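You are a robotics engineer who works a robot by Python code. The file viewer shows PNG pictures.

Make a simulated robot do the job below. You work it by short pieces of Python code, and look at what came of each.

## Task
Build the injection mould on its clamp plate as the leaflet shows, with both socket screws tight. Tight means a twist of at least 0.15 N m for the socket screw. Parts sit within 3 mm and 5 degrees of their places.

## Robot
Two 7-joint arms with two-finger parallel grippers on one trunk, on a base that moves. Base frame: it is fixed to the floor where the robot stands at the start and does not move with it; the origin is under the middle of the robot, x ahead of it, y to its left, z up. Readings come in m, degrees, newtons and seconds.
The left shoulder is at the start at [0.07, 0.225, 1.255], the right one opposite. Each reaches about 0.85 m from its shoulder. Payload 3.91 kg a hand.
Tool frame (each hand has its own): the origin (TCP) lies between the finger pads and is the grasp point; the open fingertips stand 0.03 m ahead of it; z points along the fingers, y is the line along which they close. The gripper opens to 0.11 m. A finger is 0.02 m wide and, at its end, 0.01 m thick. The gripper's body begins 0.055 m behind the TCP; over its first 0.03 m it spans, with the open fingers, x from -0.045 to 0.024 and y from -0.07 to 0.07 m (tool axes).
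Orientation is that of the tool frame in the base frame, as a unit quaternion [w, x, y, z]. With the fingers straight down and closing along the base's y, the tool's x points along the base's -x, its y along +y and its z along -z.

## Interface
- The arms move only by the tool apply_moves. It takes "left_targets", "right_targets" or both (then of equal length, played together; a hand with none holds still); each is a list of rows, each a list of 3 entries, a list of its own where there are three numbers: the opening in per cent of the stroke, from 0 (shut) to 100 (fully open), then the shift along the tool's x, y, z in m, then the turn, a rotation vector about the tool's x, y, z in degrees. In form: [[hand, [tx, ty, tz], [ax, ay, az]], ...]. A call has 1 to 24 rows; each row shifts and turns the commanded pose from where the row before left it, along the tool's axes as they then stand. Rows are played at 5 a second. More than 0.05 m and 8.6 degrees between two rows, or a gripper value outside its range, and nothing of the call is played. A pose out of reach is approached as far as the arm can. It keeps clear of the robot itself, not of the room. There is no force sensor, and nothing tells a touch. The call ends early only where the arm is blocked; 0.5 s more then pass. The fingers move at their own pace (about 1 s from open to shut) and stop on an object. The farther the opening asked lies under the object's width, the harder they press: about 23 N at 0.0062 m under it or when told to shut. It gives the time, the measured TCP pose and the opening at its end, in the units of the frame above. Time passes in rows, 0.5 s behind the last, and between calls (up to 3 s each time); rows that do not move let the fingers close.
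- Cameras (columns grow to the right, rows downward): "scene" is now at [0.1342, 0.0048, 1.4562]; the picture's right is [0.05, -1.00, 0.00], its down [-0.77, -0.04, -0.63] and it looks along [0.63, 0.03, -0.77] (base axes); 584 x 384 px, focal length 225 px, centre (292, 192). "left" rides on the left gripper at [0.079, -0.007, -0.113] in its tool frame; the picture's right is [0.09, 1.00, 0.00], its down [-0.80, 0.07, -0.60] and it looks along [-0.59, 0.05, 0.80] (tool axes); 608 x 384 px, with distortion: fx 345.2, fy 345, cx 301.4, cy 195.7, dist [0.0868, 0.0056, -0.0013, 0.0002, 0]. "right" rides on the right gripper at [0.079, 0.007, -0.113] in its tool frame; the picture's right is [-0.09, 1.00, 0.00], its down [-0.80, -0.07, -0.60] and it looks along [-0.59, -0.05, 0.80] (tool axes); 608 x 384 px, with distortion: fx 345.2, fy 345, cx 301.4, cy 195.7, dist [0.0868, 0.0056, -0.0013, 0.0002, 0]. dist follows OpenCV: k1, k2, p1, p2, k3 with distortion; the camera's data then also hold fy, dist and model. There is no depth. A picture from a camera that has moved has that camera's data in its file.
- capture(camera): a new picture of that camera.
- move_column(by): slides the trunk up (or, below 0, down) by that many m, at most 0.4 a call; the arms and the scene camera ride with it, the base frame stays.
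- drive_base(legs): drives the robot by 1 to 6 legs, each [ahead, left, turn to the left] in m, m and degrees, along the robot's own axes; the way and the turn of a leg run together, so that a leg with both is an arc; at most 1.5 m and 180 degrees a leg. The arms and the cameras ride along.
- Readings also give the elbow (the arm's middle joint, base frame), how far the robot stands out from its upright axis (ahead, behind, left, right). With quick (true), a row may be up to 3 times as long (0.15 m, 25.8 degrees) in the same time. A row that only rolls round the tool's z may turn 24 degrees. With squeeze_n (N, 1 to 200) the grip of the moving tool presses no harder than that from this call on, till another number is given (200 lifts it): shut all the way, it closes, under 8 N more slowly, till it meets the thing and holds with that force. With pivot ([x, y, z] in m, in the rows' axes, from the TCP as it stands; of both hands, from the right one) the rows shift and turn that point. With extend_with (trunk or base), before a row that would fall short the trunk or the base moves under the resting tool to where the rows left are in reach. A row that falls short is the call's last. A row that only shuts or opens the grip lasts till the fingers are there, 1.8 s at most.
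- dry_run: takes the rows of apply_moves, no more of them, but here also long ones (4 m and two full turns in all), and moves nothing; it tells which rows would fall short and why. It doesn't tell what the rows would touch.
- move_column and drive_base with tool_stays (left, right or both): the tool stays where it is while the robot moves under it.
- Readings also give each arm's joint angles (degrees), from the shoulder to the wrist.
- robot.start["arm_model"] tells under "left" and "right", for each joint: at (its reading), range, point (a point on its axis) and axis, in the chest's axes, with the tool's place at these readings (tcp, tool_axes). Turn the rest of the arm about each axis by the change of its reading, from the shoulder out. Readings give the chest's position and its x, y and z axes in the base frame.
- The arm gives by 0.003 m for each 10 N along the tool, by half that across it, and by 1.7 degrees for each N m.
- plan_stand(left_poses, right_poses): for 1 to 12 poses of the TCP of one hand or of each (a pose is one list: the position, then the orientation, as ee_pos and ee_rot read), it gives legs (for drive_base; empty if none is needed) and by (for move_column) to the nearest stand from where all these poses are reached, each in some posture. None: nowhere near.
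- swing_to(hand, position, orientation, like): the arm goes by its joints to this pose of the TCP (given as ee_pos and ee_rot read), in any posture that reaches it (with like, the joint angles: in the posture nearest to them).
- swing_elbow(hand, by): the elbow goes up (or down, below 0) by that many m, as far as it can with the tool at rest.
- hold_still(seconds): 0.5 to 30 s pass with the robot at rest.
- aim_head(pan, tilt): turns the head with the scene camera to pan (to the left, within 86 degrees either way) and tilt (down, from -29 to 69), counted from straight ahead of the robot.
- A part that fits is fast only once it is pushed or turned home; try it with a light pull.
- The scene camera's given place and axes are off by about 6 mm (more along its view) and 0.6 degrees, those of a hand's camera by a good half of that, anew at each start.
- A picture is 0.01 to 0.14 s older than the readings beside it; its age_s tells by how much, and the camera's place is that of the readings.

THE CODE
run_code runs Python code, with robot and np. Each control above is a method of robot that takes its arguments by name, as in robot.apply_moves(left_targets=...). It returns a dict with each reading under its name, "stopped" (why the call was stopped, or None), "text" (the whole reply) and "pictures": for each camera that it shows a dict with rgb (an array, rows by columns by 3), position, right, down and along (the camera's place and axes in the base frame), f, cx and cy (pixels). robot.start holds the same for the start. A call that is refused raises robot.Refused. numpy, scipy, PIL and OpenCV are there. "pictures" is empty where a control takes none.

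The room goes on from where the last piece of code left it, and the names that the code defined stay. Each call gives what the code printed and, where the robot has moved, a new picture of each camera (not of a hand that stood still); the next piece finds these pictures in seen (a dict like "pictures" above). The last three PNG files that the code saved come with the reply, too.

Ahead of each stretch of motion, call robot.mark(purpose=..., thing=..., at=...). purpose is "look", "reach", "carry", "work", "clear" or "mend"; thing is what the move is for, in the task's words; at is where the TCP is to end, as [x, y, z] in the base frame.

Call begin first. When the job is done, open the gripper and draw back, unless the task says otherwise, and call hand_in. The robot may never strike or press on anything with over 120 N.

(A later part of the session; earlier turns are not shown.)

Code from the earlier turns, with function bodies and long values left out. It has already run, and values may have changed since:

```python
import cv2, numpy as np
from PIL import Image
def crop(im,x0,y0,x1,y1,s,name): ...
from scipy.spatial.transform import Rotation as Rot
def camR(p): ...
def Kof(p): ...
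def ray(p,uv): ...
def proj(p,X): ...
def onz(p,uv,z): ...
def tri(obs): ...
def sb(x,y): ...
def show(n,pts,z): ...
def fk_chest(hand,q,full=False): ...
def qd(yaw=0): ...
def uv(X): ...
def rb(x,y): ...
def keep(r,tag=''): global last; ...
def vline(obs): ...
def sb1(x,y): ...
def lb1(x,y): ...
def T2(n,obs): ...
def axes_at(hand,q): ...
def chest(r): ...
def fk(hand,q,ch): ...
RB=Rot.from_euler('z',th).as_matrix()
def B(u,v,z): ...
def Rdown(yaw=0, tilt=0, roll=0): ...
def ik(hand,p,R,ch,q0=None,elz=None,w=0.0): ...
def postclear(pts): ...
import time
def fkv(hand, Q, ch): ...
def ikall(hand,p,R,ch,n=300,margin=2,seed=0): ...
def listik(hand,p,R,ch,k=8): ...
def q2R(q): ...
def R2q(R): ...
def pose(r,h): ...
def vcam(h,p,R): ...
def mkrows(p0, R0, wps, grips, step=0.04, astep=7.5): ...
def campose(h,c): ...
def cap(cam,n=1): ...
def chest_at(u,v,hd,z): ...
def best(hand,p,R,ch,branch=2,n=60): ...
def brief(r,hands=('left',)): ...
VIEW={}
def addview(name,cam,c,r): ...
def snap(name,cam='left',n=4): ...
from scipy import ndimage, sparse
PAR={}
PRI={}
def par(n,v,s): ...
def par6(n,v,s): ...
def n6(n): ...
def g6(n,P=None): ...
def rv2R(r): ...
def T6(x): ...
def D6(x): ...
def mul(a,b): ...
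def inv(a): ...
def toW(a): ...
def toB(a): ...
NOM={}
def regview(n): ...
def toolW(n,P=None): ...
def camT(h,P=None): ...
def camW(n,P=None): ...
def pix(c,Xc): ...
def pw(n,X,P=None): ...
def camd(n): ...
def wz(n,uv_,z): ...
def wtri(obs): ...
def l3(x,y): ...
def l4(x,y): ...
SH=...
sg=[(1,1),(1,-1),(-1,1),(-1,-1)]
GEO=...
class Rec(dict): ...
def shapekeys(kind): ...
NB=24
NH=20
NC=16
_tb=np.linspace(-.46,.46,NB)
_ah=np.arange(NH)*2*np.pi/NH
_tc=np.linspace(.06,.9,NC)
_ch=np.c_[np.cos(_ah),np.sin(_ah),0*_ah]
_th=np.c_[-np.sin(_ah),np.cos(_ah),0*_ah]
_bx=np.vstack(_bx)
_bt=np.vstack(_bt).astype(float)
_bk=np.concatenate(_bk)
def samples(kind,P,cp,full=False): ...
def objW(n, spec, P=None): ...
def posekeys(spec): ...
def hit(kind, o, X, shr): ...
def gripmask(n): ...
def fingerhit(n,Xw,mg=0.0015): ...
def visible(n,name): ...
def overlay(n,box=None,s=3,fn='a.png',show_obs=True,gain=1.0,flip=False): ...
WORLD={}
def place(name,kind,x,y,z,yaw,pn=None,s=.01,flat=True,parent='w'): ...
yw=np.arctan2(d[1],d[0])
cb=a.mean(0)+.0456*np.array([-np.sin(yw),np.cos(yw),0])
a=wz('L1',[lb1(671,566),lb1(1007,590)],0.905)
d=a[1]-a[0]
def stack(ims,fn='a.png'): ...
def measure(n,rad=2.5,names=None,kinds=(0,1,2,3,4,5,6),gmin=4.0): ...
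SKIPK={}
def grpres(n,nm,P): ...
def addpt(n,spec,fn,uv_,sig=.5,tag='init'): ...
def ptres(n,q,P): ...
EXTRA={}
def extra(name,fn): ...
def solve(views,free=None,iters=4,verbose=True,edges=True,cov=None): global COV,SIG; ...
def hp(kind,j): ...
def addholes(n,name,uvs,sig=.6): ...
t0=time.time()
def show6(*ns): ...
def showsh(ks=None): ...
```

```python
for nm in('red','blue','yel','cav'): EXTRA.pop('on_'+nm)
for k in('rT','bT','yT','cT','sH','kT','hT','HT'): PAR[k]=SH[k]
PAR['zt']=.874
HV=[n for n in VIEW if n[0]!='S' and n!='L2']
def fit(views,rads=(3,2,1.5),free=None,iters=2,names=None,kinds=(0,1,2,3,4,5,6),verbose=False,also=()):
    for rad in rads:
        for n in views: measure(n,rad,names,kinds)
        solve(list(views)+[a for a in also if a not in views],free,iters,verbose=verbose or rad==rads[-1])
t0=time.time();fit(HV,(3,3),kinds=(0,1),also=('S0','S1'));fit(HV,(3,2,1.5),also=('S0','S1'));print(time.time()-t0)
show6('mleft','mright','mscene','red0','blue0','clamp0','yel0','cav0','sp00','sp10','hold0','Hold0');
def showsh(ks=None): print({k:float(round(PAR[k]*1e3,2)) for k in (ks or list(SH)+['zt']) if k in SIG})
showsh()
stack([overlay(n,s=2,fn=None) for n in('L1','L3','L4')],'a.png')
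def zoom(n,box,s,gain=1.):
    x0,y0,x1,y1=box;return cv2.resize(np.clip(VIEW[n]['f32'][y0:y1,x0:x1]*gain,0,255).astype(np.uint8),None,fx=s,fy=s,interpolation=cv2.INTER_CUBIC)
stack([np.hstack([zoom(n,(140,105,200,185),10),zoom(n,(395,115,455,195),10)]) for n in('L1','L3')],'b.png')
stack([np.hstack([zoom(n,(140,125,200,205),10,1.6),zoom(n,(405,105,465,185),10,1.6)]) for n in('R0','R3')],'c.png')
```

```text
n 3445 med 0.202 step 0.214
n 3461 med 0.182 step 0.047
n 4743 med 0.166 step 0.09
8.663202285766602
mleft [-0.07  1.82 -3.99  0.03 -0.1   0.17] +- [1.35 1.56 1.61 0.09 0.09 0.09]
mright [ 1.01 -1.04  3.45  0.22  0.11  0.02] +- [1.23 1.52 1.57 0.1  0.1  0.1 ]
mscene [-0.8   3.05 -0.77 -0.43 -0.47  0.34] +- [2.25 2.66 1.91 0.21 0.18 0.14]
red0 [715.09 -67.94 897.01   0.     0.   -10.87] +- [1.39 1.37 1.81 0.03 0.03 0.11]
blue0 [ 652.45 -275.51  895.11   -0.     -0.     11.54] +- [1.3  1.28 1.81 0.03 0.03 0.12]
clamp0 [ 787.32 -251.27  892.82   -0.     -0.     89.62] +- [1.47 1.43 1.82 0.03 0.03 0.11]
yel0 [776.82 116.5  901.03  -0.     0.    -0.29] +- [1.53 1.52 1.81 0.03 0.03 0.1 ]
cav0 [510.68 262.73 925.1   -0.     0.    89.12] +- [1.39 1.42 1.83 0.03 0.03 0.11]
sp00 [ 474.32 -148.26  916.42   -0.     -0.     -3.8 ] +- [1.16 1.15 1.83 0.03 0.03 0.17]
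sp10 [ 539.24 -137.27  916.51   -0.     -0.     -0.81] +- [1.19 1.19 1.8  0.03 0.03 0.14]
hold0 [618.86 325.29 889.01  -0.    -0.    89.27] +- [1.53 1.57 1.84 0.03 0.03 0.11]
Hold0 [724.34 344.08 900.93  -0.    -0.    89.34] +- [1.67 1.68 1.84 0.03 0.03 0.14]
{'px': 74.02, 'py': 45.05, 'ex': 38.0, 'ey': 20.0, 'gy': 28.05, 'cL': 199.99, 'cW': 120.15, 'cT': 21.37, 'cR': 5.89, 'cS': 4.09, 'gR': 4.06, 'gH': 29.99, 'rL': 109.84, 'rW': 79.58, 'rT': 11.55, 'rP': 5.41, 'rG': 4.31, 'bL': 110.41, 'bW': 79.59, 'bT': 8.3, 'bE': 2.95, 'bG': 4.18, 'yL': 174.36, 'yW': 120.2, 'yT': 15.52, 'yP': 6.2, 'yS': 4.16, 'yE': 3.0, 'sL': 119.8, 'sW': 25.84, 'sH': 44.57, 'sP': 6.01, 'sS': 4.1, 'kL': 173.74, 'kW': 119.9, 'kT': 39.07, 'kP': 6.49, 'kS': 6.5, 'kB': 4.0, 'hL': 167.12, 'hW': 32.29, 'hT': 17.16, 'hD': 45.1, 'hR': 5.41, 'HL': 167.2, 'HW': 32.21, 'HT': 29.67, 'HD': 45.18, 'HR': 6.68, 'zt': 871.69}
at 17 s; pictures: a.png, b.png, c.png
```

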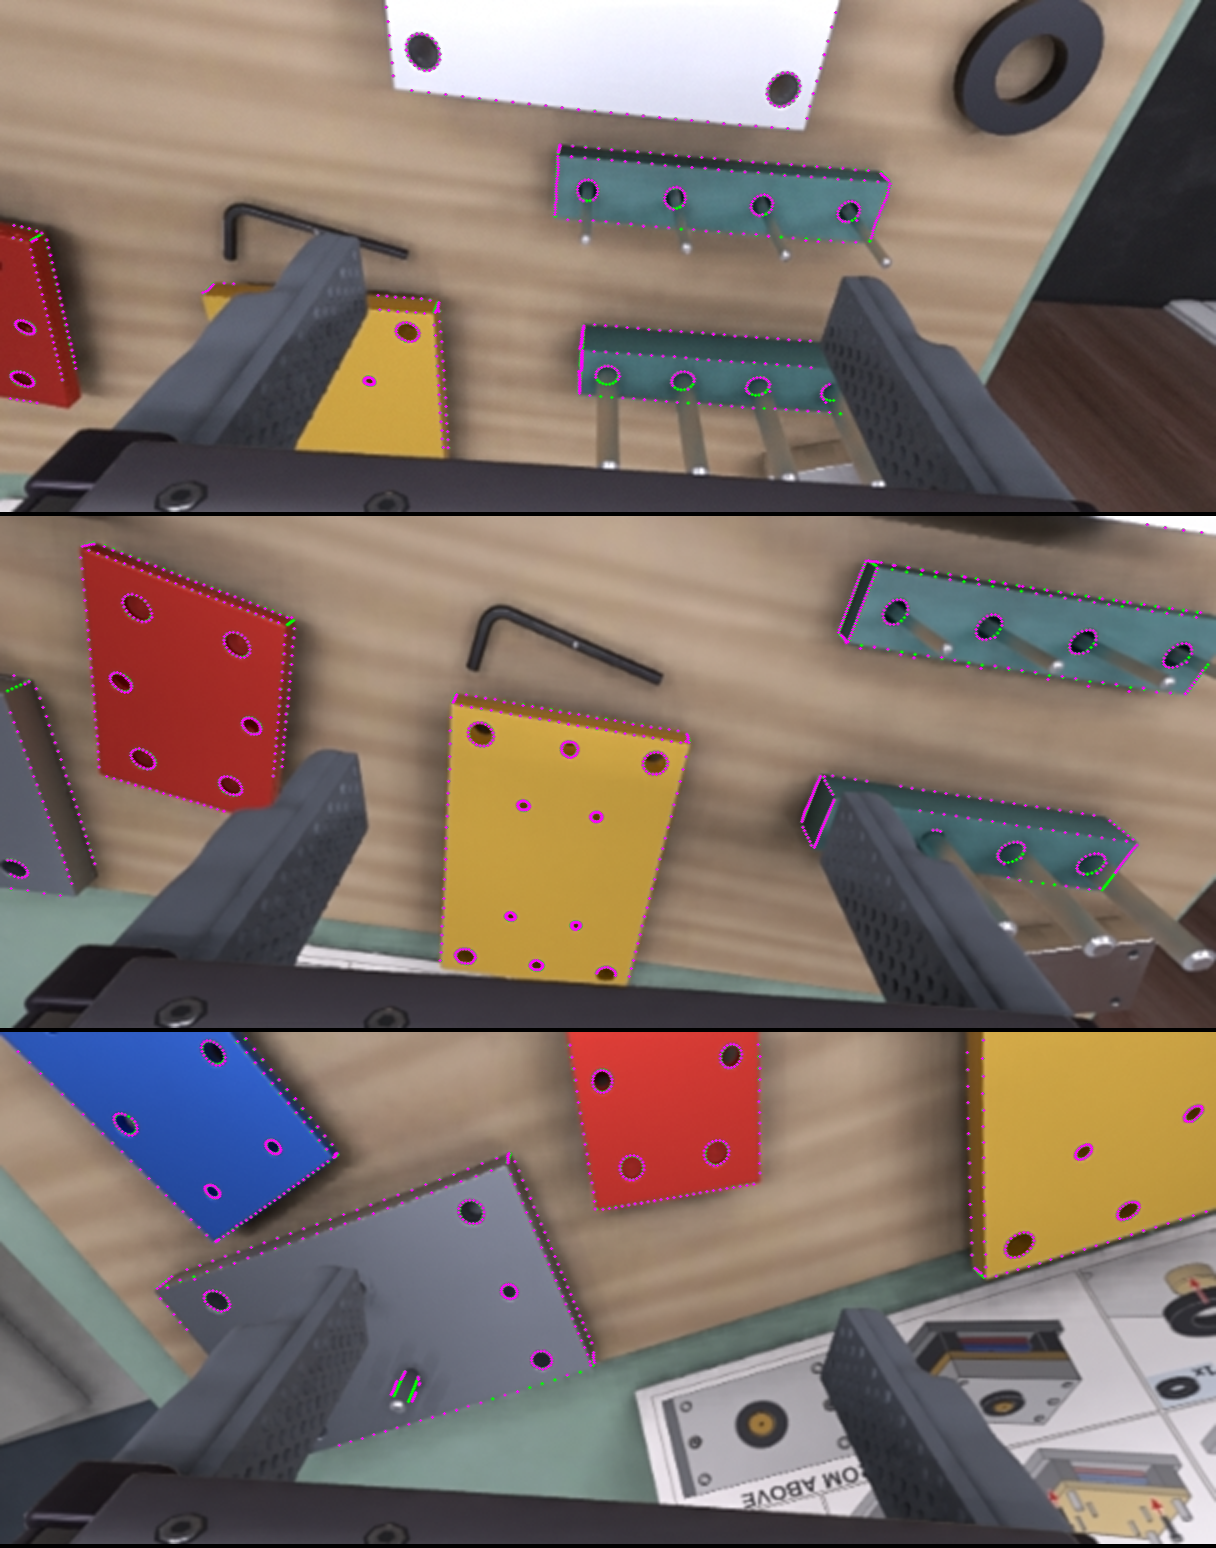

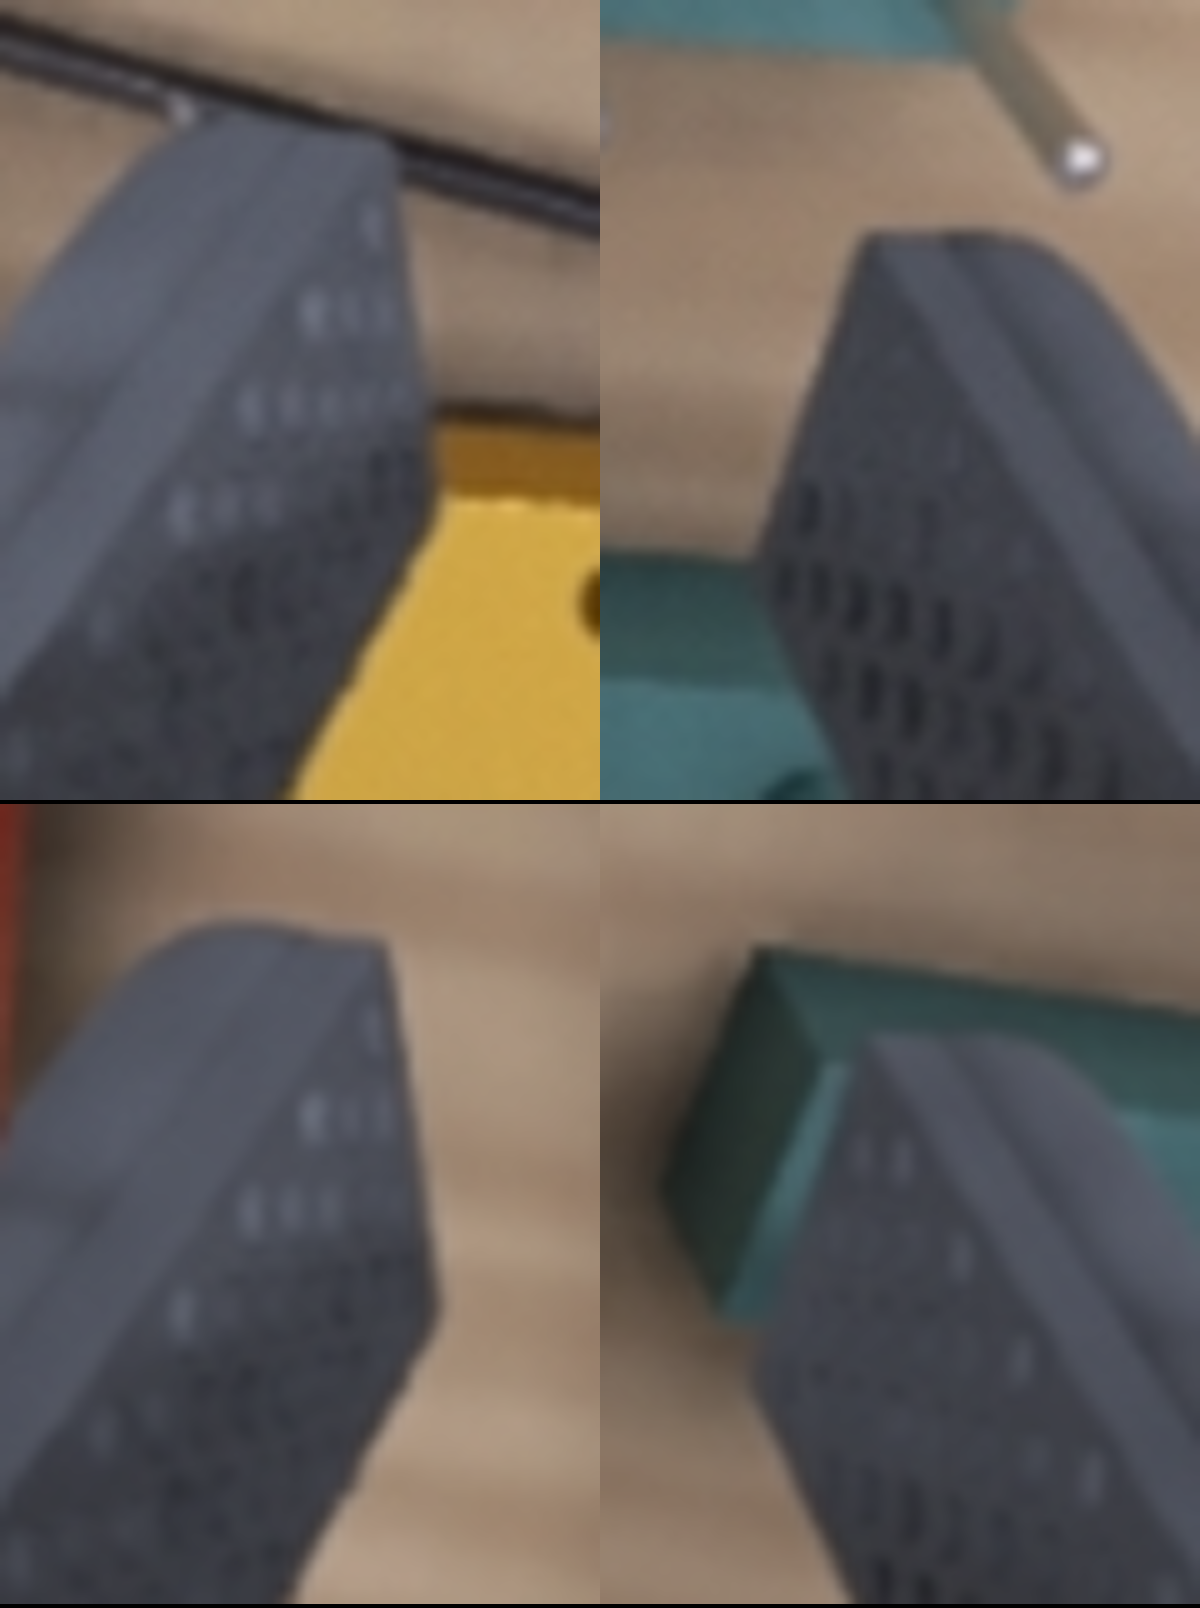

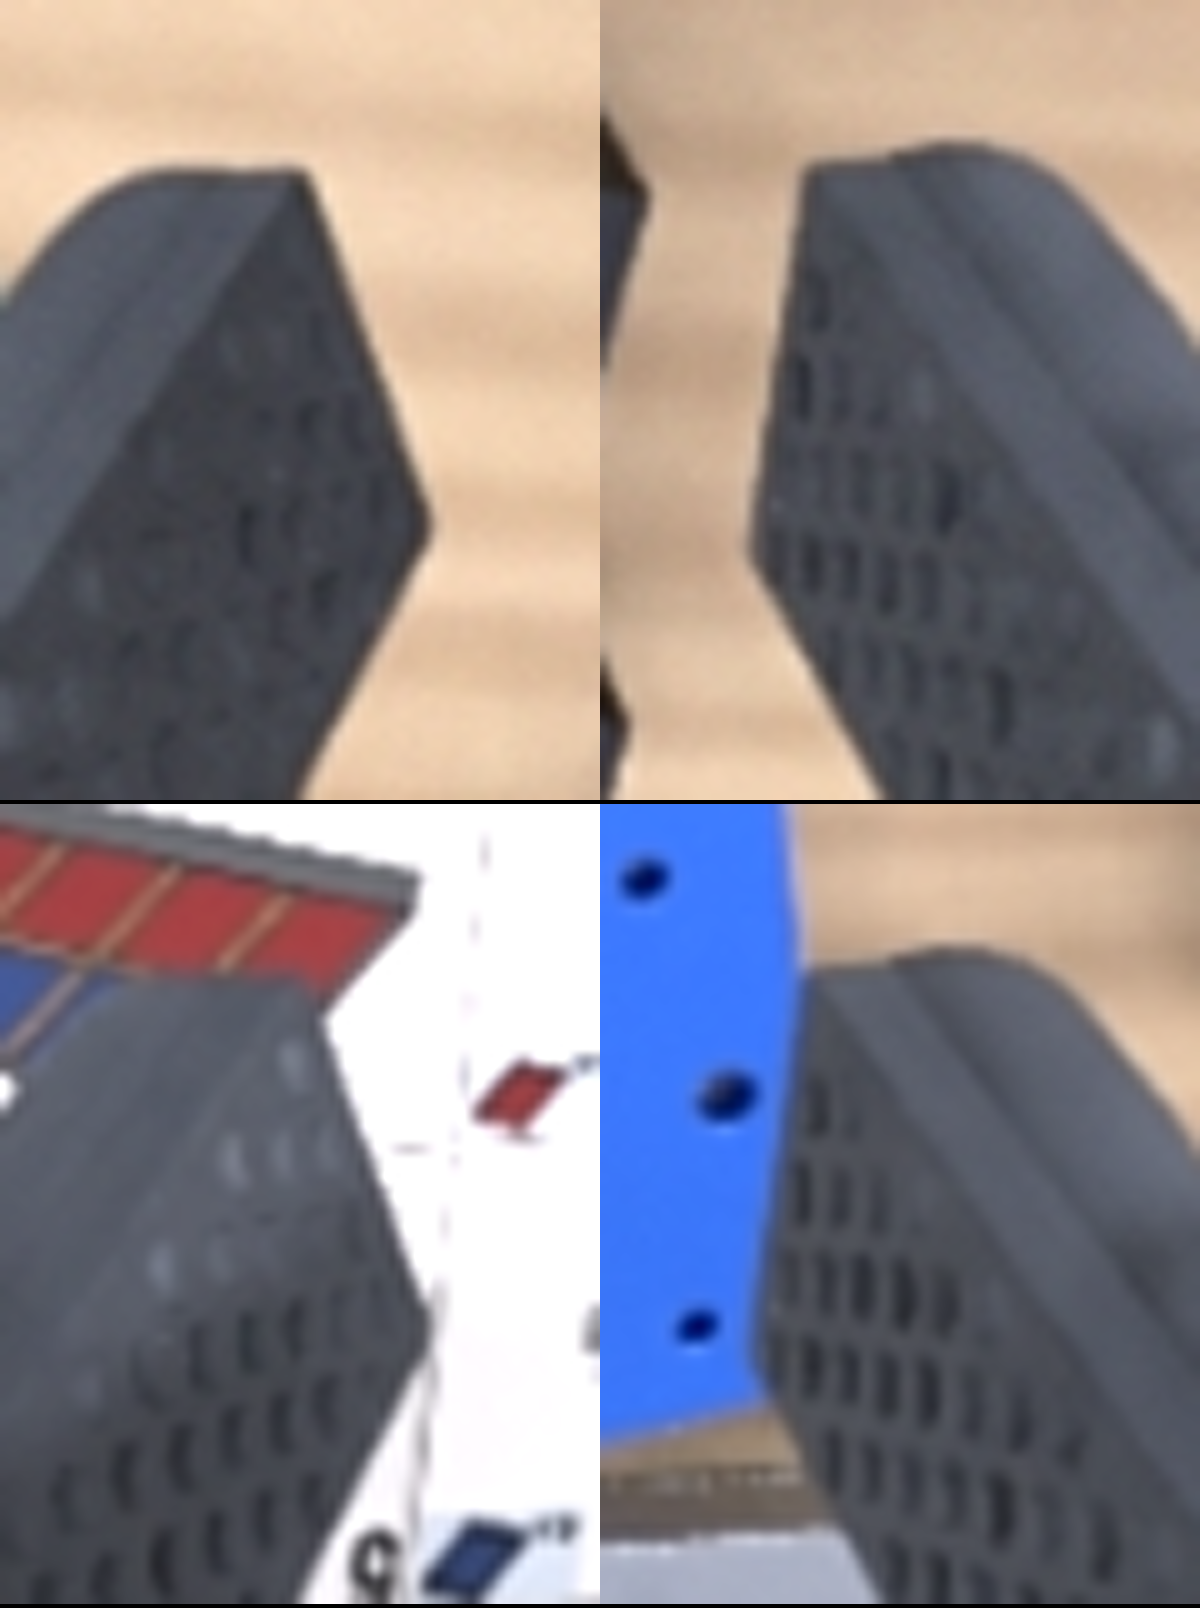

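```python
par('fw',.01,.001);par('fz',.03,.0005);par('fo',.055,.0003)
for n,pts in(('L3',[(178.3,118.2),(183.6,155.6),(421.0,137.7),(409.7,172.0)]),('R0',[(170.0,141.3),(182.9,177.3),(425.0,120.8),(419.3,160.0)])):
    for (a,b),u in zip([(1,-1),(-1,-1),(1,1),(-1,1)],pts):
        addpt(n,'tool',lambda P,a=a,b=b:(a*P['fw'],b*P['fo'],P['fz']),u,.3,'finger')
for n in HV: VIEW[n]['pts']=[q for q in VIEW[n]['pts'] if q['tag']!='init']
for k,v in dict(px=.074,py=.045,ex=.038,ey=.02,gy=.028,hD=.045,HD=.045).items(): par(k,v,.00005)
solve(HV+['S0','S1'],iters=3)
show6('mleft','mright','mscene','red0','blue0','clamp0','yel0','cav0','sp00','sp10','hold0','Hold0',*['v'+n for n in HV]);showsh(['fw','fz','fo','zt'])
for n in('L3','R0'): print([np.round(ptres(n,q,PAR)*q['s'],2).tolist() for q in VIEW[n]['pts']])
stack([zoom('L4',(150,100,260,210),8),zoom('R3',(340,160,470,240),8,1.4)],'a.png')
stack([zoom('L3',(420,20,608,110),7),zoom('L3',(450,140,608,250),7)],'b.png')
```

```text
n 4629 med 0.157 step 0.005
mleft [ 0.66  1.99 -2.37  0.05 -0.1   0.11] +- [0.25 0.4  0.84 0.09 0.07 0.05]
mright [ 1.58 -0.77  5.24  0.21  0.15 -0.03] +- [0.23 0.38 0.81 0.09 0.07 0.05]
mscene [-1.03  2.99  1.09 -0.43 -0.49  0.3 ] +- [2.09 2.43 1.44 0.21 0.17 0.13]
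red0 [716.08 -67.29 895.95   0.     0.   -10.82] +- [0.5  0.35 0.91 0.03 0.03 0.08]
blue0 [ 653.63 -274.87  894.1    -0.     -0.     11.6 ] +- [0.51 0.33 0.9  0.03 0.03 0.08]
clamp0 [ 788.41 -250.49  891.83   -0.     -0.     89.67] +- [0.54 0.36 0.93 0.03 0.03 0.07]
yel0 [777.6  117.15 899.92  -0.     0.    -0.25] +- [0.53 0.37 0.93 0.03 0.03 0.07]
cav0 [511.61 263.07 923.82   0.     0.    89.18] +- [0.56 0.39 0.96 0.03 0.03 0.07]
sp00 [ 475.48 -147.84  915.38   -0.     -0.     -3.75] +- [0.53 0.35 0.99 0.03 0.03 0.14]
sp10 [ 540.33 -136.82  915.49   -0.     -0.     -0.76] +- [0.5  0.35 0.93 0.03 0.03 0.11]
hold0 [619.51 325.58 888.03   0.    -0.    89.33] +- [0.6  0.39 0.95 0.03 0.03 0.07]
Hold0 [724.76 344.39 899.98   0.    -0.    89.38] +- [0.64 0.43 0.98 0.03 0.03 0.12]
vL0 [-0.04 -0.06 -0.01 -0.01  0.   -0.01] +- [0.52 0.56 0.57 0.09 0.09 0.09]
vR0 [-0.01  0.09  0.12  0.04  0.01 -0.05] +- [0.42 0.44 0.44 0.08 0.08 0.06]
vL1 [ 0.03 -0.63 -0.13 -0.03  0.02 -0.02] +- [0.4  0.39 0.39 0.06 0.08 0.06]
vR1 [ 0.28 -0.05 -0.4  -0.05  0.01  0.  ] +- [0.39 0.37 0.43 0.07 0.07 0.06]
vL3 [-0.04  0.1   0.56 -0.01 -0.01 -0.04] +- [0.35 0.35 0.35 0.06 0.07 0.05]
vR3 [-0.31 -0.17  0.23  0.01 -0.01 -0.  ] +- [0.42 0.4  0.44 0.06 0.07 0.05]
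vL4 [-0.05  0.48 -0.32  0.05 -0.02  0.02] +- [0.36 0.37 0.35 0.06 0.08 0.05]
vR4 [ 0.15  0.2   0.03  0.02 -0.01  0.03] +- [0.5  0.51 0.55 0.07 0.07 0.06]
{'fw': 9.5, 'fz': 29.9, 'fo': 55.25, 'zt': 870.7}
[[-0.01, 0.1], [0.06, -0.0], [0.08, -0.23], [-0.12, 0.16]]
[[0.0, -0.02], [0.01, 0.06], [-0.06, 0.15], [0.05, -0.2]]
at 17 s; pictures: a.png, b.png
```

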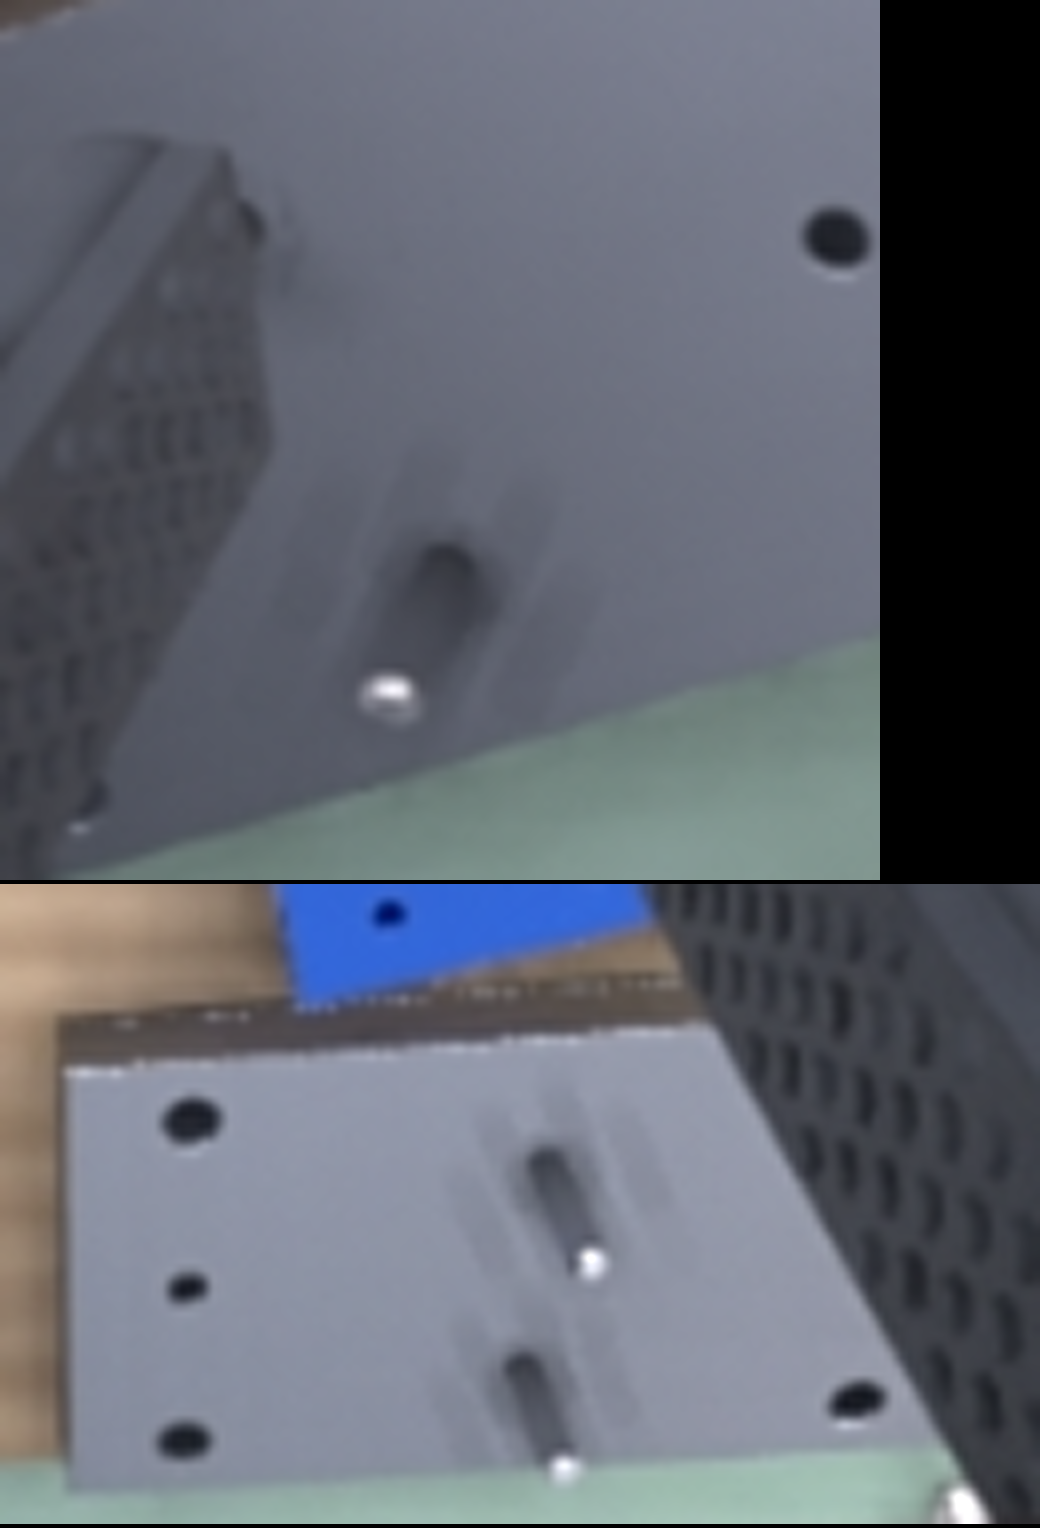

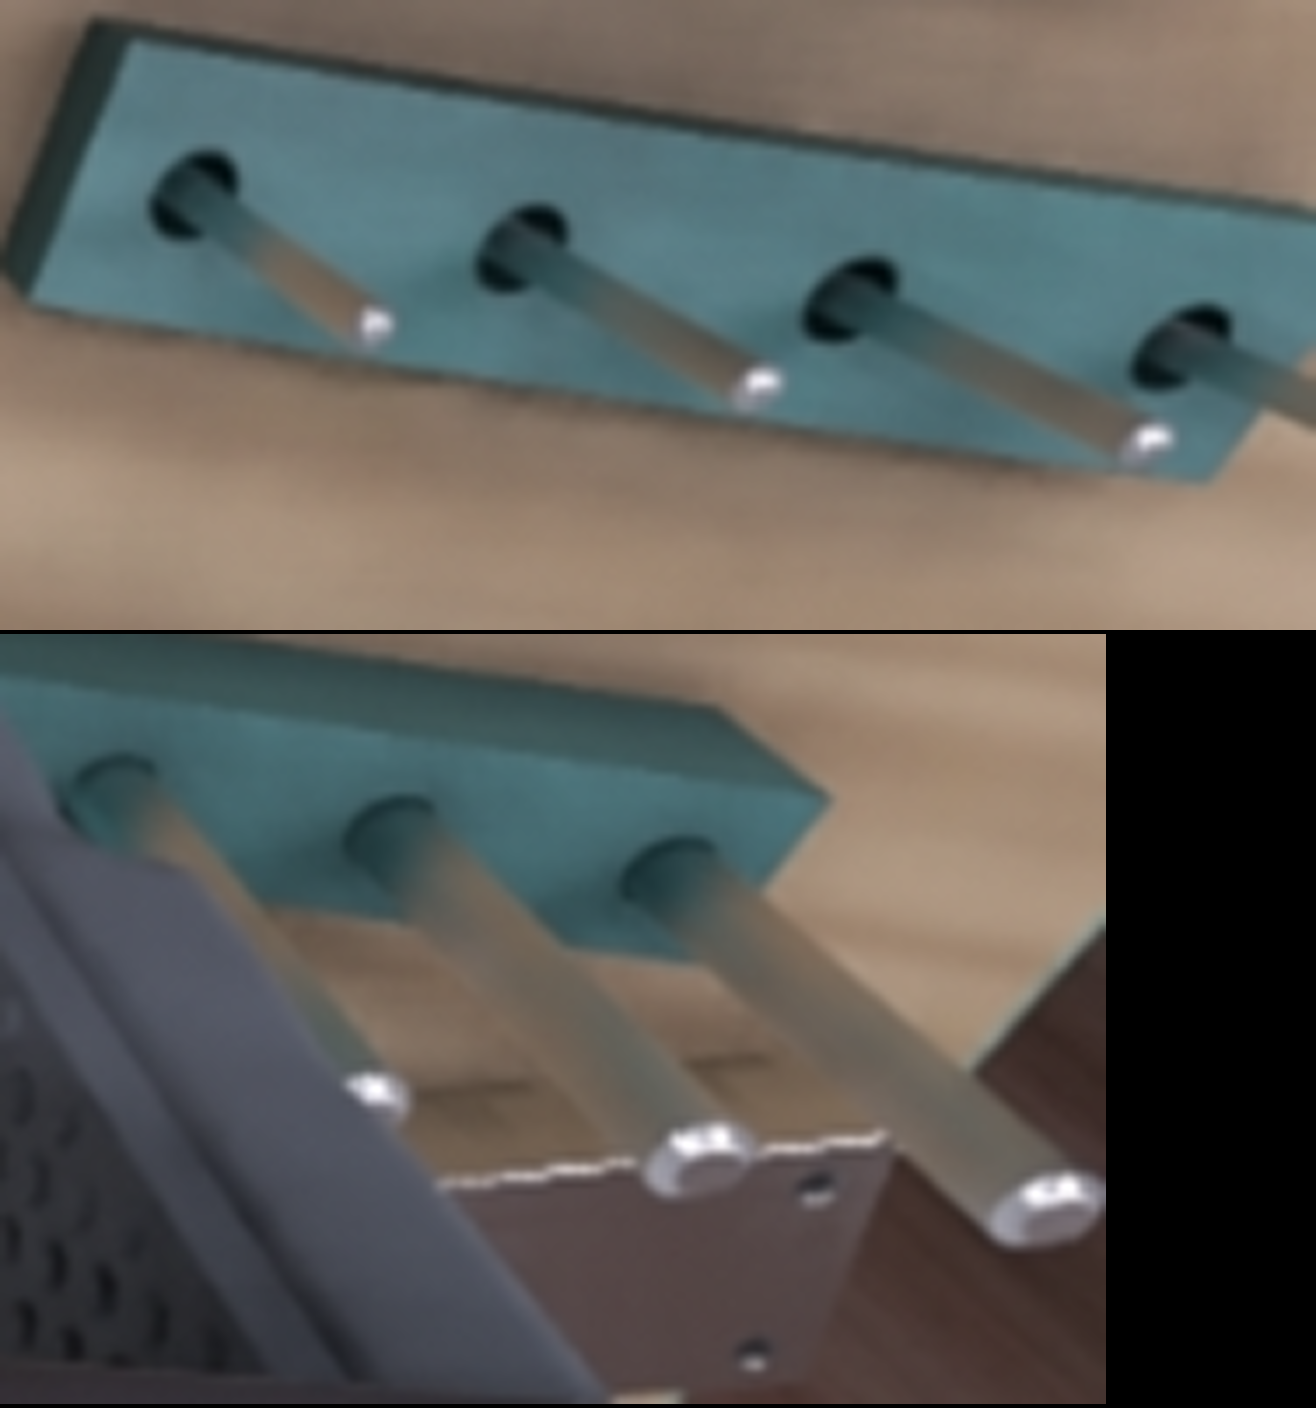

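```python
print(wtri([('L4',(198.5,186.75)),('R3',(410,232.5))]))
def Rw(yaw=0,tilt=0,roll=0): return RB.T@Rdown(yaw,tilt,roll)
CUR={'left':toolW('L4'),'right':toolW('R4')}   # believed pose, bench frame
GRIP={'left':100,'right':100}
def perr(a,b): return np.round((a[0]-b[0])*1e3,2),np.round(np.degrees(Rot.from_matrix(a[1]@b[1].T).as_rotvec()),2)
def rep(r,hands):
    s='t %.1f stopped %s'%(r.get('time',-1),r['stopped'])
    for h in hands:
        T=toW(pose(r,h)); s+='\n %s %s grip %.4f q %s elb %s read-exp %s %s'%(h,T[0].round(4),r[h+'_grip_width'],np.round(r[h+'_joint angles']).astype(int).tolist(),uv(np.array(r[h+'_elbow']))[0].round(2),*perr(T,CUR[h]))
    s+=' chest %s'%(uv(np.array(r['chest position']))[0].round(3))
    for ln in r['text'].split('\n'):
        if not any(ln.startswith(k) for k in('time','left_','right_','trunk travel','robot x','stands out','chest','head pan','left joints allow','right joints allow')): s+='\n !! '+ln
    print(s)
def rows_for(h,wps,step=.04,astep=7.5):
    gs=[];g=GRIP[h];ws=[]
    for w in wps:
        o=w[2] if len(w)>2 else {}
        g=o.get('g',g);gs.append(g);ws.append((np.array(w[0],float),w[1],o.get('n',1)))
    return mkrows(CUR[h][0],CUR[h][1],ws,gs,step,astep),g
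def dry(h,wps,**k):
    rows,g=rows_for(h,wps,**k);t=robot.dry_run(**{h+'_targets':rows})['text'];print(len(rows),'rows:',t);return t.startswith('every row')
def go(h,wps,step=.04,astep=7.5,check=True,quiet=False,**kw):
    rows,g=rows_for(h,wps,step,astep)
    if check and len(rows)<=24:
        t=robot.dry_run(**{h+'_targets':rows})['text']
        if not t.startswith('every row'): raise RuntimeError(t)
    for i in range(0,len(rows),24):
        r=keep(robot.apply_moves(**{h+'_targets':rows[i:i+24]},**kw))
        if r['stopped'] or 'short by' in r['text']: break
    GRIP[h]=g;CUR[h]=(np.array(wps[-1][0],float),wps[-1][1])
    if not quiet or r['stopped'] or 'short by' in r['text']: rep(r,(h,))
    if r['stopped'] or 'short by' in r['text']: CUR[h]=toW(pose(r,h));raise RuntimeError('move ended early')
    return r
def mark(purpose,thing,p): robot.mark(purpose=purpose,thing=thing,at=[float(x) for x in RB@np.array(p,float)])
HELD={'left':{},'right':{}}
def shot(name,cam='left',n=4):
    c=snap(name,cam,n);regview(name);c['objs']=dict(WORLD)
    if cam!='scene':
        c['objs'].update(HELD[cam]);c['exp']=CUR[cam]
    return c
def isfree(*pre): return lambda k:any(k==p or k.startswith(p+'.') for p in pre)
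def locate(n,extra_free=(),rads=(4,2.5,1.5),names=None,sync=True,kinds=(0,1,2,3,4,5,6)):
    fit([n],rads[:1],isfree('v'+n,*extra_free),names=names,kinds=(0,1),verbose=False) if False else None
    fit([n],rads,isfree('v'+n,*extra_free),names=names,kinds=kinds)
    h=VIEW[n]['cam'];T=toolW(n);show6('v'+n,*[e for e in extra_free if e+'.0' in PAR]);print(' vision-expected',*perr(T,VIEW[n]['exp']))
    if sync: CUR[h]=T
r0=g6('red0');gp=np.array([r0[0],r0[1],r0[2]+.0195]);gR=Rw(r0[5])
mark('reach','red ejector plate',gp)
go('left',[(gp+[0,0,.05],gR,dict(g=92))])
shot('L5');locate('L5');overlay('L5',s=2.4)
```

```text
(array([ 0.8161, -0.2504,  0.9265]), [array([ 0. , -0.2]), array([-0. ,  0.1])])
t 17.9 stopped None
 left [ 0.7143 -0.0658  0.9657] grip 0.1012 q [90, 62, -121, 101, -60, -5, 147] elb [0.62 0.16 1.38] read-exp [-1.73  1.47  0.25] [ 0.12  0.22 -0.07] chest [ 0.184 -0.141  1.387]
n 349 med 0.309 step 0.02
vL5 [-0.28 -0.54  0.31 -0.07 -0.14 -0.03] +- [0.08 0.07 0.1  0.04 0.06 0.02]
 vision-expected [-1.52  1.3   0.36] [ 0.07  0.07 -0.03]
at 18 s; pictures: scene, left, a.png
```

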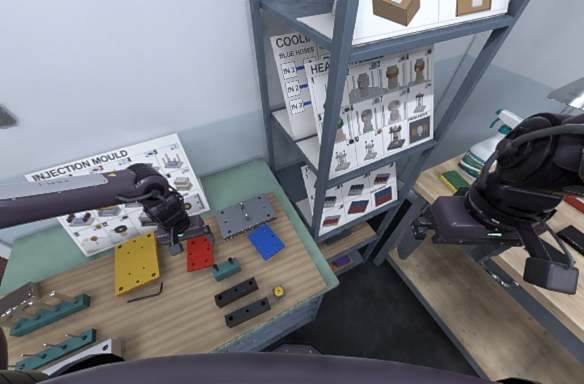

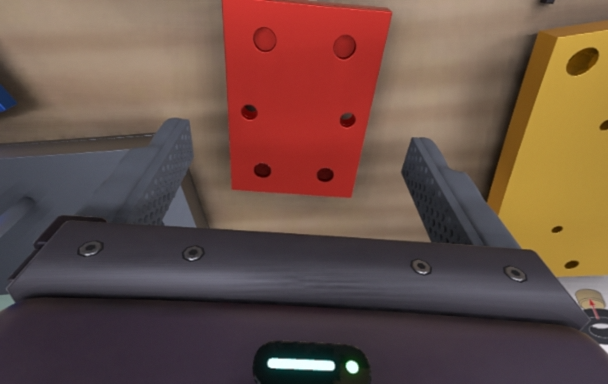

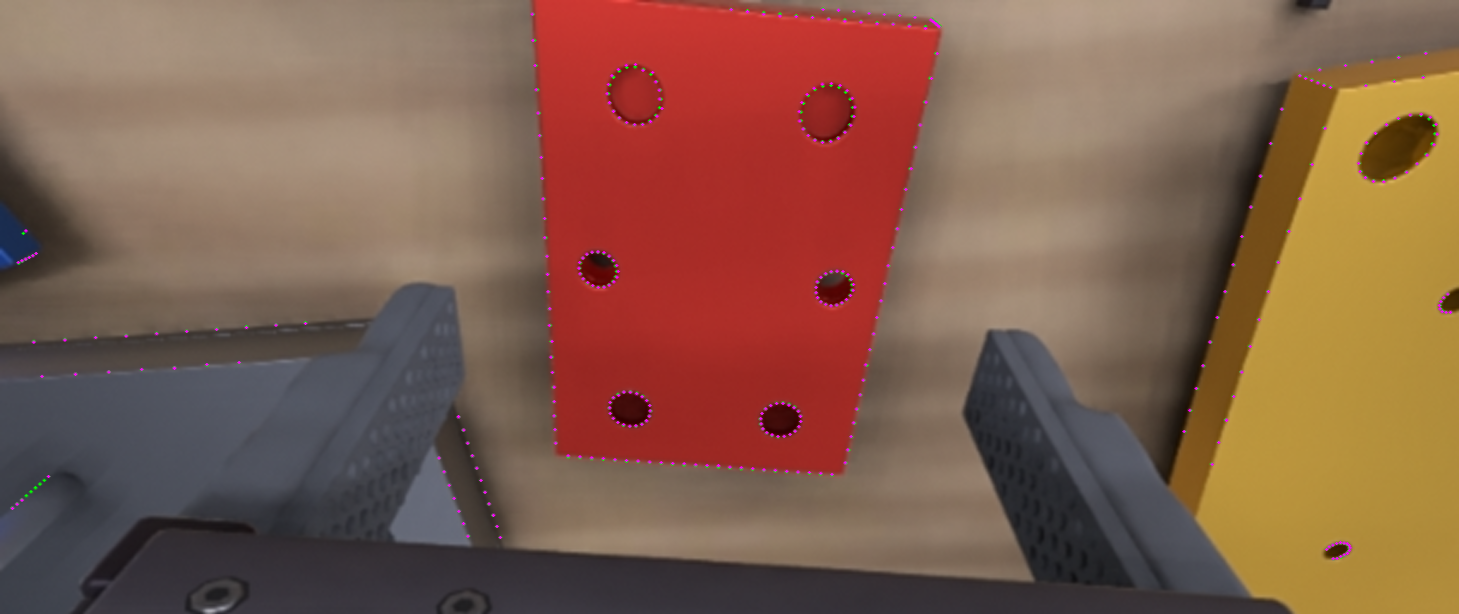

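```python
par('gH',.035,.001)
go('left',[(gp,gR,dict(n=3))])
shot('L6');locate('L6')
go('left',[(CUR['left'][0],CUR['left'][1],dict(g=0))])
def attach(name,n,hand='left',pn=None,s=(.001,.001,.001,.5,.5,.5)):
    spec=WORLD.pop(name);rel=mul(inv(toolW(n)),objW(n,spec));pn=pn or name+'H'
    # in-hand frame is stored against a flipped tool frame so that angles stay small
    par6(pn,TtoX(mul(inv(FLIP),rel)),s);HELD[hand][name]=(spec[0],pn,('flip','flip','tool'))
def TtoX(T):
    z=T[1][:,2];ax=np.cross([0,0,1],z);a=np.arcsin(min(1,np.linalg.norm(ax)));a=a if z[2]>0 else np.pi-a;rv=ax/(np.linalg.norm(ax)+1e-12)*a;Rz=rv2R(rv).T@T[1]
    return [*T[0],np.degrees(rv[0]),np.degrees(rv[1]),np.degrees(np.arctan2(Rz[1,0],Rz[0,0]))]
par6('flip',[0,0,0,0,180,0],[0]*6);FLIP=T6(g6('flip'))
attach('red','L6');show6('redH')
shot('L7');locate('L7',('redH',));overlay('L7',s=2.4)
```

```text
t 18.9 stopped None
 left [ 0.7164 -0.0655  0.9145] grip 0.1012 q [81, 58, -119, 94, -54, -7, 144] elb [0.62 0.15 1.35] read-exp [ 0.35  1.79 -0.95] [-0.   -0.11  0.04] chest [ 0.185 -0.141  1.386]
n 238 med 0.374 step 0.022
vL6 [-0.37 -0.45 -0.19 -0.04 -0.02 -0.04] +- [0.04 0.04 0.09 0.05 0.08 0.04]
 vision-expected [-0.12  0.57 -1.02] [-0.06 -0.13 -0.03]
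t 20.2 stopped None
 left [ 0.7152 -0.0666  0.9151] grip 0.0798 q [81, 58, -119, 94, -54, -7, 144] elb [0.62 0.15 1.35] read-exp [-0.72  0.08  0.67] [0.06 0.24 0.07] chest [ 0.184 -0.141  1.386]
redH [  0.18  -0.53 -18.48   0.03   0.13   0.03] +- [0. 0. 0. 0. 0. 0.]
n 235 med 0.278 step 0.02
vL7 [-0.12  0.02 -0.29  0.01  0.01 -0.01] +- [0.36 0.39 0.42 0.09 0.1  0.09]
redH [  0.35   0.02 -19.09   0.06   0.21   0.04] +- [0.05 0.04 0.1  0.17 0.12 0.05]
 vision-expected [0.15 0.4  0.07] [0.02 0.28 0.06]
at 20 s; pictures: scene, left, a.png
```

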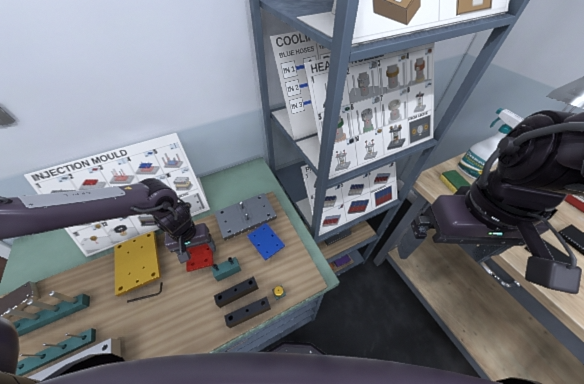

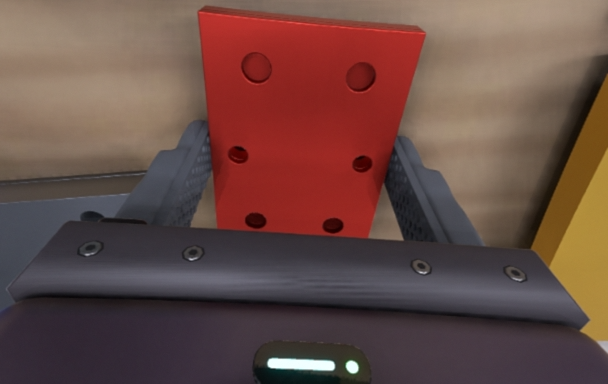

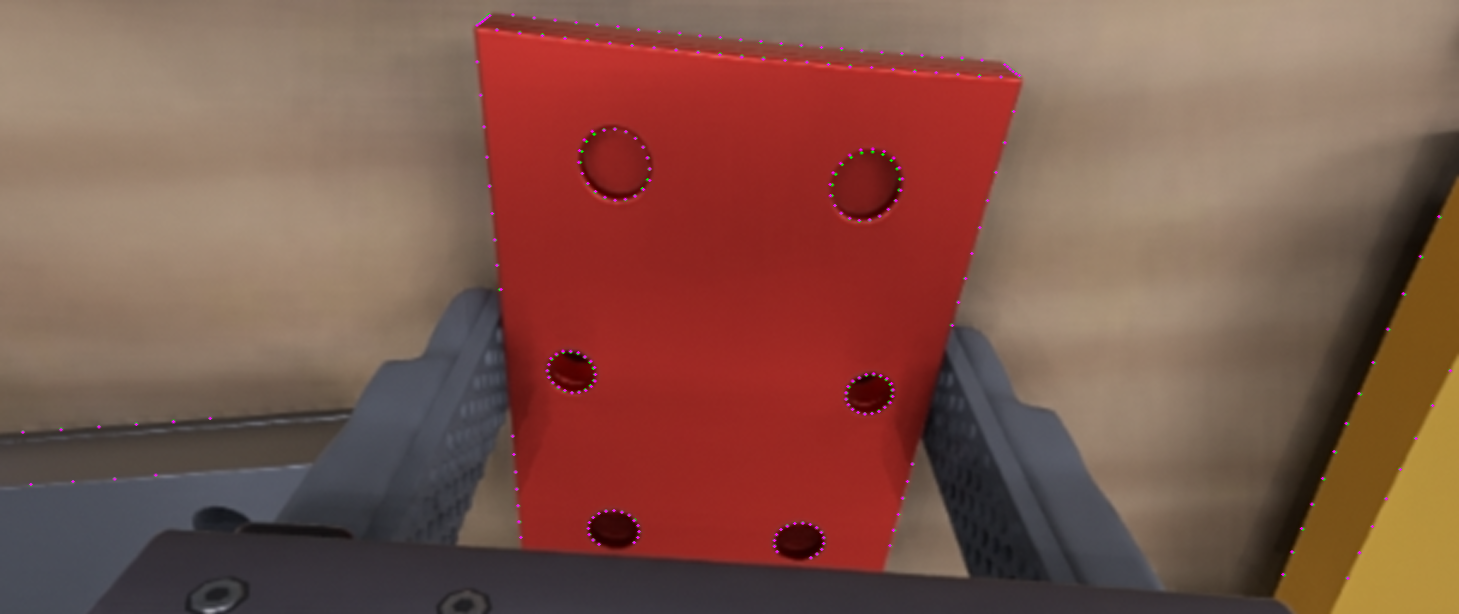

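```python
def inhand(name,hand='left'):
    sp=HELD[hand][name];return mul(FLIP,T6(g6(sp[1])))
def mouldT(dz=0,yaw=0,x=0,y=0): return mul(T6(g6(WORLD['clamp'][1])),T6([x,y,dz,0,0,yaw]))
def toolfor(name,T,hand='left'): return mul(T,inv(inhand(name,hand)))
Tf=toolfor('red',mouldT(.012,180));print(Tf[0],TtoX(mul(Tf,FLIP)))
p0,R0=CUR['left']
mark('carry','red ejector plate',Tf[0])
go('left',[(p0+[0,0,.04],R0),(Tf[0]+[-.01,.06,.062],Tf[1])])
shot('L8');locate('L8',('redH',));overlay('L8',s=2.4)
```

```text
[ 0.7884 -0.2501  0.9229] [np.float64(0.7884116296722157), np.float64(-0.2500742629262745), np.float64(0.9229179587892559), np.float64(-0.20620877259370335), np.float64(0.05571916303814137), np.float64(-90.36950585091508)]
t 23.2 stopped None
 left [ 0.7788 -0.1908  0.9847] grip 0.0798 q [94, 35, -125, 78, -58, 10, 74] elb [0.66 0.03 1.4 ] read-exp [ 0.42 -0.68 -0.22] [-0.12 -0.07 -0.05] chest [ 0.185 -0.142  1.386]
n 341 med 0.364 step 0.013
vL8 [ 0.87  0.74  0.48  0.01  0.09 -0.07] +- [0.21 0.25 0.22 0.09 0.08 0.07]
redH [  0.31  -0.09 -19.06   0.01   0.44   0.09] +- [0.05 0.04 0.11 0.18 0.13 0.05]
 vision-expected [ 1.38 -0.24  0.03] [-0.03  0.01 -0.14]
at 23 s; pictures: scene, left, a.png
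```

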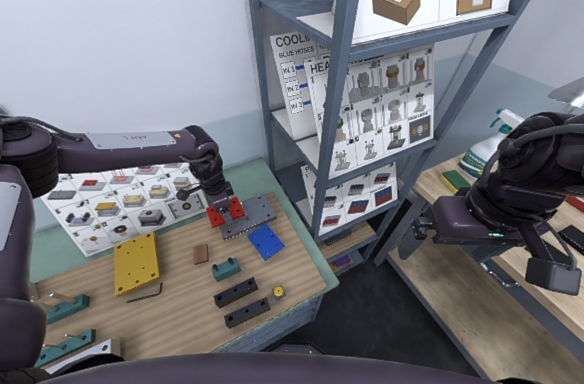

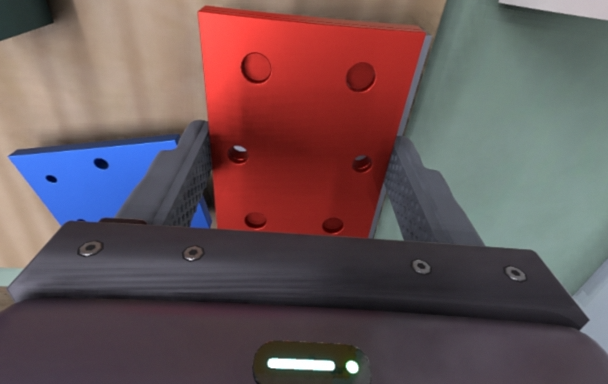

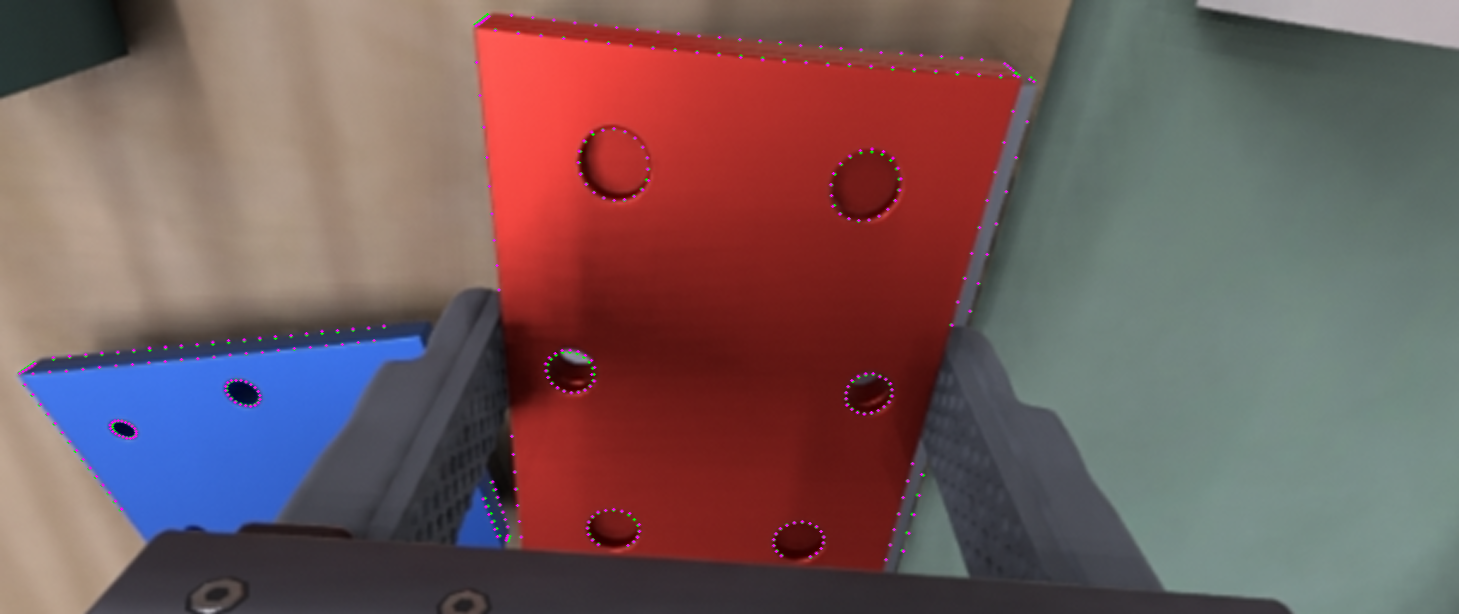

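```python
def hviews(): return [n for n in VIEW if n[0]!='S' and n!='L2' and not VIEW[n].get('drop')]
SKIPK['clamp']=(4,)
fit(hviews(),(1.5,),also=('S0','S1'),iters=3);show6('mleft','clamp0','blue0','redH','vL8');showsh()
CUR['left']=toolW('L8')
Tf=toolfor('red',mouldT(.012,180))
go('left',[(Tf[0]+[0,0,.039],Tf[1],dict(n=3))])
shot('L9');locate('L9',('redH',));overlay('L9',s=2.4)
def fiterr(n,name,T):
    a=objW(n,VIEW[n]['objs'][name]);print(name,'part-target mm/deg',*perr(a,T))
fiterr('L9','red',mouldT(.012,180))
```

```text
n 5600 med 0.171 step 0.073
mleft [ 0.78  1.87 -3.06 -0.   -0.14  0.12] +- [0.21 0.33 0.59 0.07 0.06 0.05]
clamp0 [ 787.99 -250.37  892.42   -0.     -0.     89.65] +- [0.36 0.27 0.67 0.03 0.03 0.07]
blue0 [ 653.25 -274.72  894.62   -0.     -0.01   11.6 ] +- [0.34 0.25 0.64 0.03 0.03 0.07]
redH [ -0.19  -0.06 -18.37   0.05   0.22   0.04] +- [0.29 0.08 0.59 0.13 0.11 0.06]
vL8 [ 0.6   0.57  0.32  0.02  0.08 -0.05] +- [0.37 0.38 0.33 0.09 0.08 0.07]
{'px': 73.99, 'py': 45.01, 'ex': 38.01, 'ey': 20.0, 'gy': 27.99, 'cL': 199.91, 'cW': 120.06, 'cT': 21.2, 'cR': 5.89, 'cS': 4.09, 'gR': 3.0, 'gH': 35.0, 'rL': 109.39, 'rW': 79.57, 'rT': 12.0, 'rP': 5.48, 'rG': 4.41, 'bL': 110.08, 'bW': 79.59, 'bT': 8.74, 'bE': 2.98, 'bG': 4.24, 'yL': 174.18, 'yW': 120.01, 'yT': 15.92, 'yP': 6.28, 'yS': 4.16, 'yE': 3.03, 'sL': 119.72, 'sW': 25.83, 'sH': 44.55, 'sP': 6.01, 'sS': 4.1, 'kL': 173.64, 'kW': 119.73, 'kT': 39.01, 'kP': 6.49, 'kS': 6.5, 'kB': 4.0, 'hL': 166.84, 'hW': 31.97, 'hT': 17.31, 'hD': 45.01, 'hR': 5.4, 'HL': 166.87, 'HW': 32.11, 'HT': 29.65, 'HD': 45.01, 'HR': 6.64, 'zt': 871.3}
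t 24.9 stopped None
 left [ 0.7887 -0.251   0.9606] grip 0.0798 q [88, 23, -124, 63, -58, 13, 74] elb [ 0.65 -0.03  1.36] read-exp [ 0.6  -0.47 -1.19] [-0.1  -0.07  0.13] chest [ 0.185 -0.143  1.386]
n 378 med 0.398 step 0.051
vL9 [ 0.05  0.39  0.7  -0.03  0.05 -0.04] +- [0.12 0.17 0.17 0.08 0.07 0.05]
redH [ -0.13  -0.1  -18.54   0.11   0.25   0.01] +- [0.05 0.04 0.1  0.18 0.12 0.05]
 vision-expected [ 1.18 -0.19 -0.8 ] [-0.1   0.    0.04]
red part-target mm/deg [ 1.14 -0.28 38.03] [-0.07 -0.05  0.01]
at 25 s; pictures: scene, left, a.png
```

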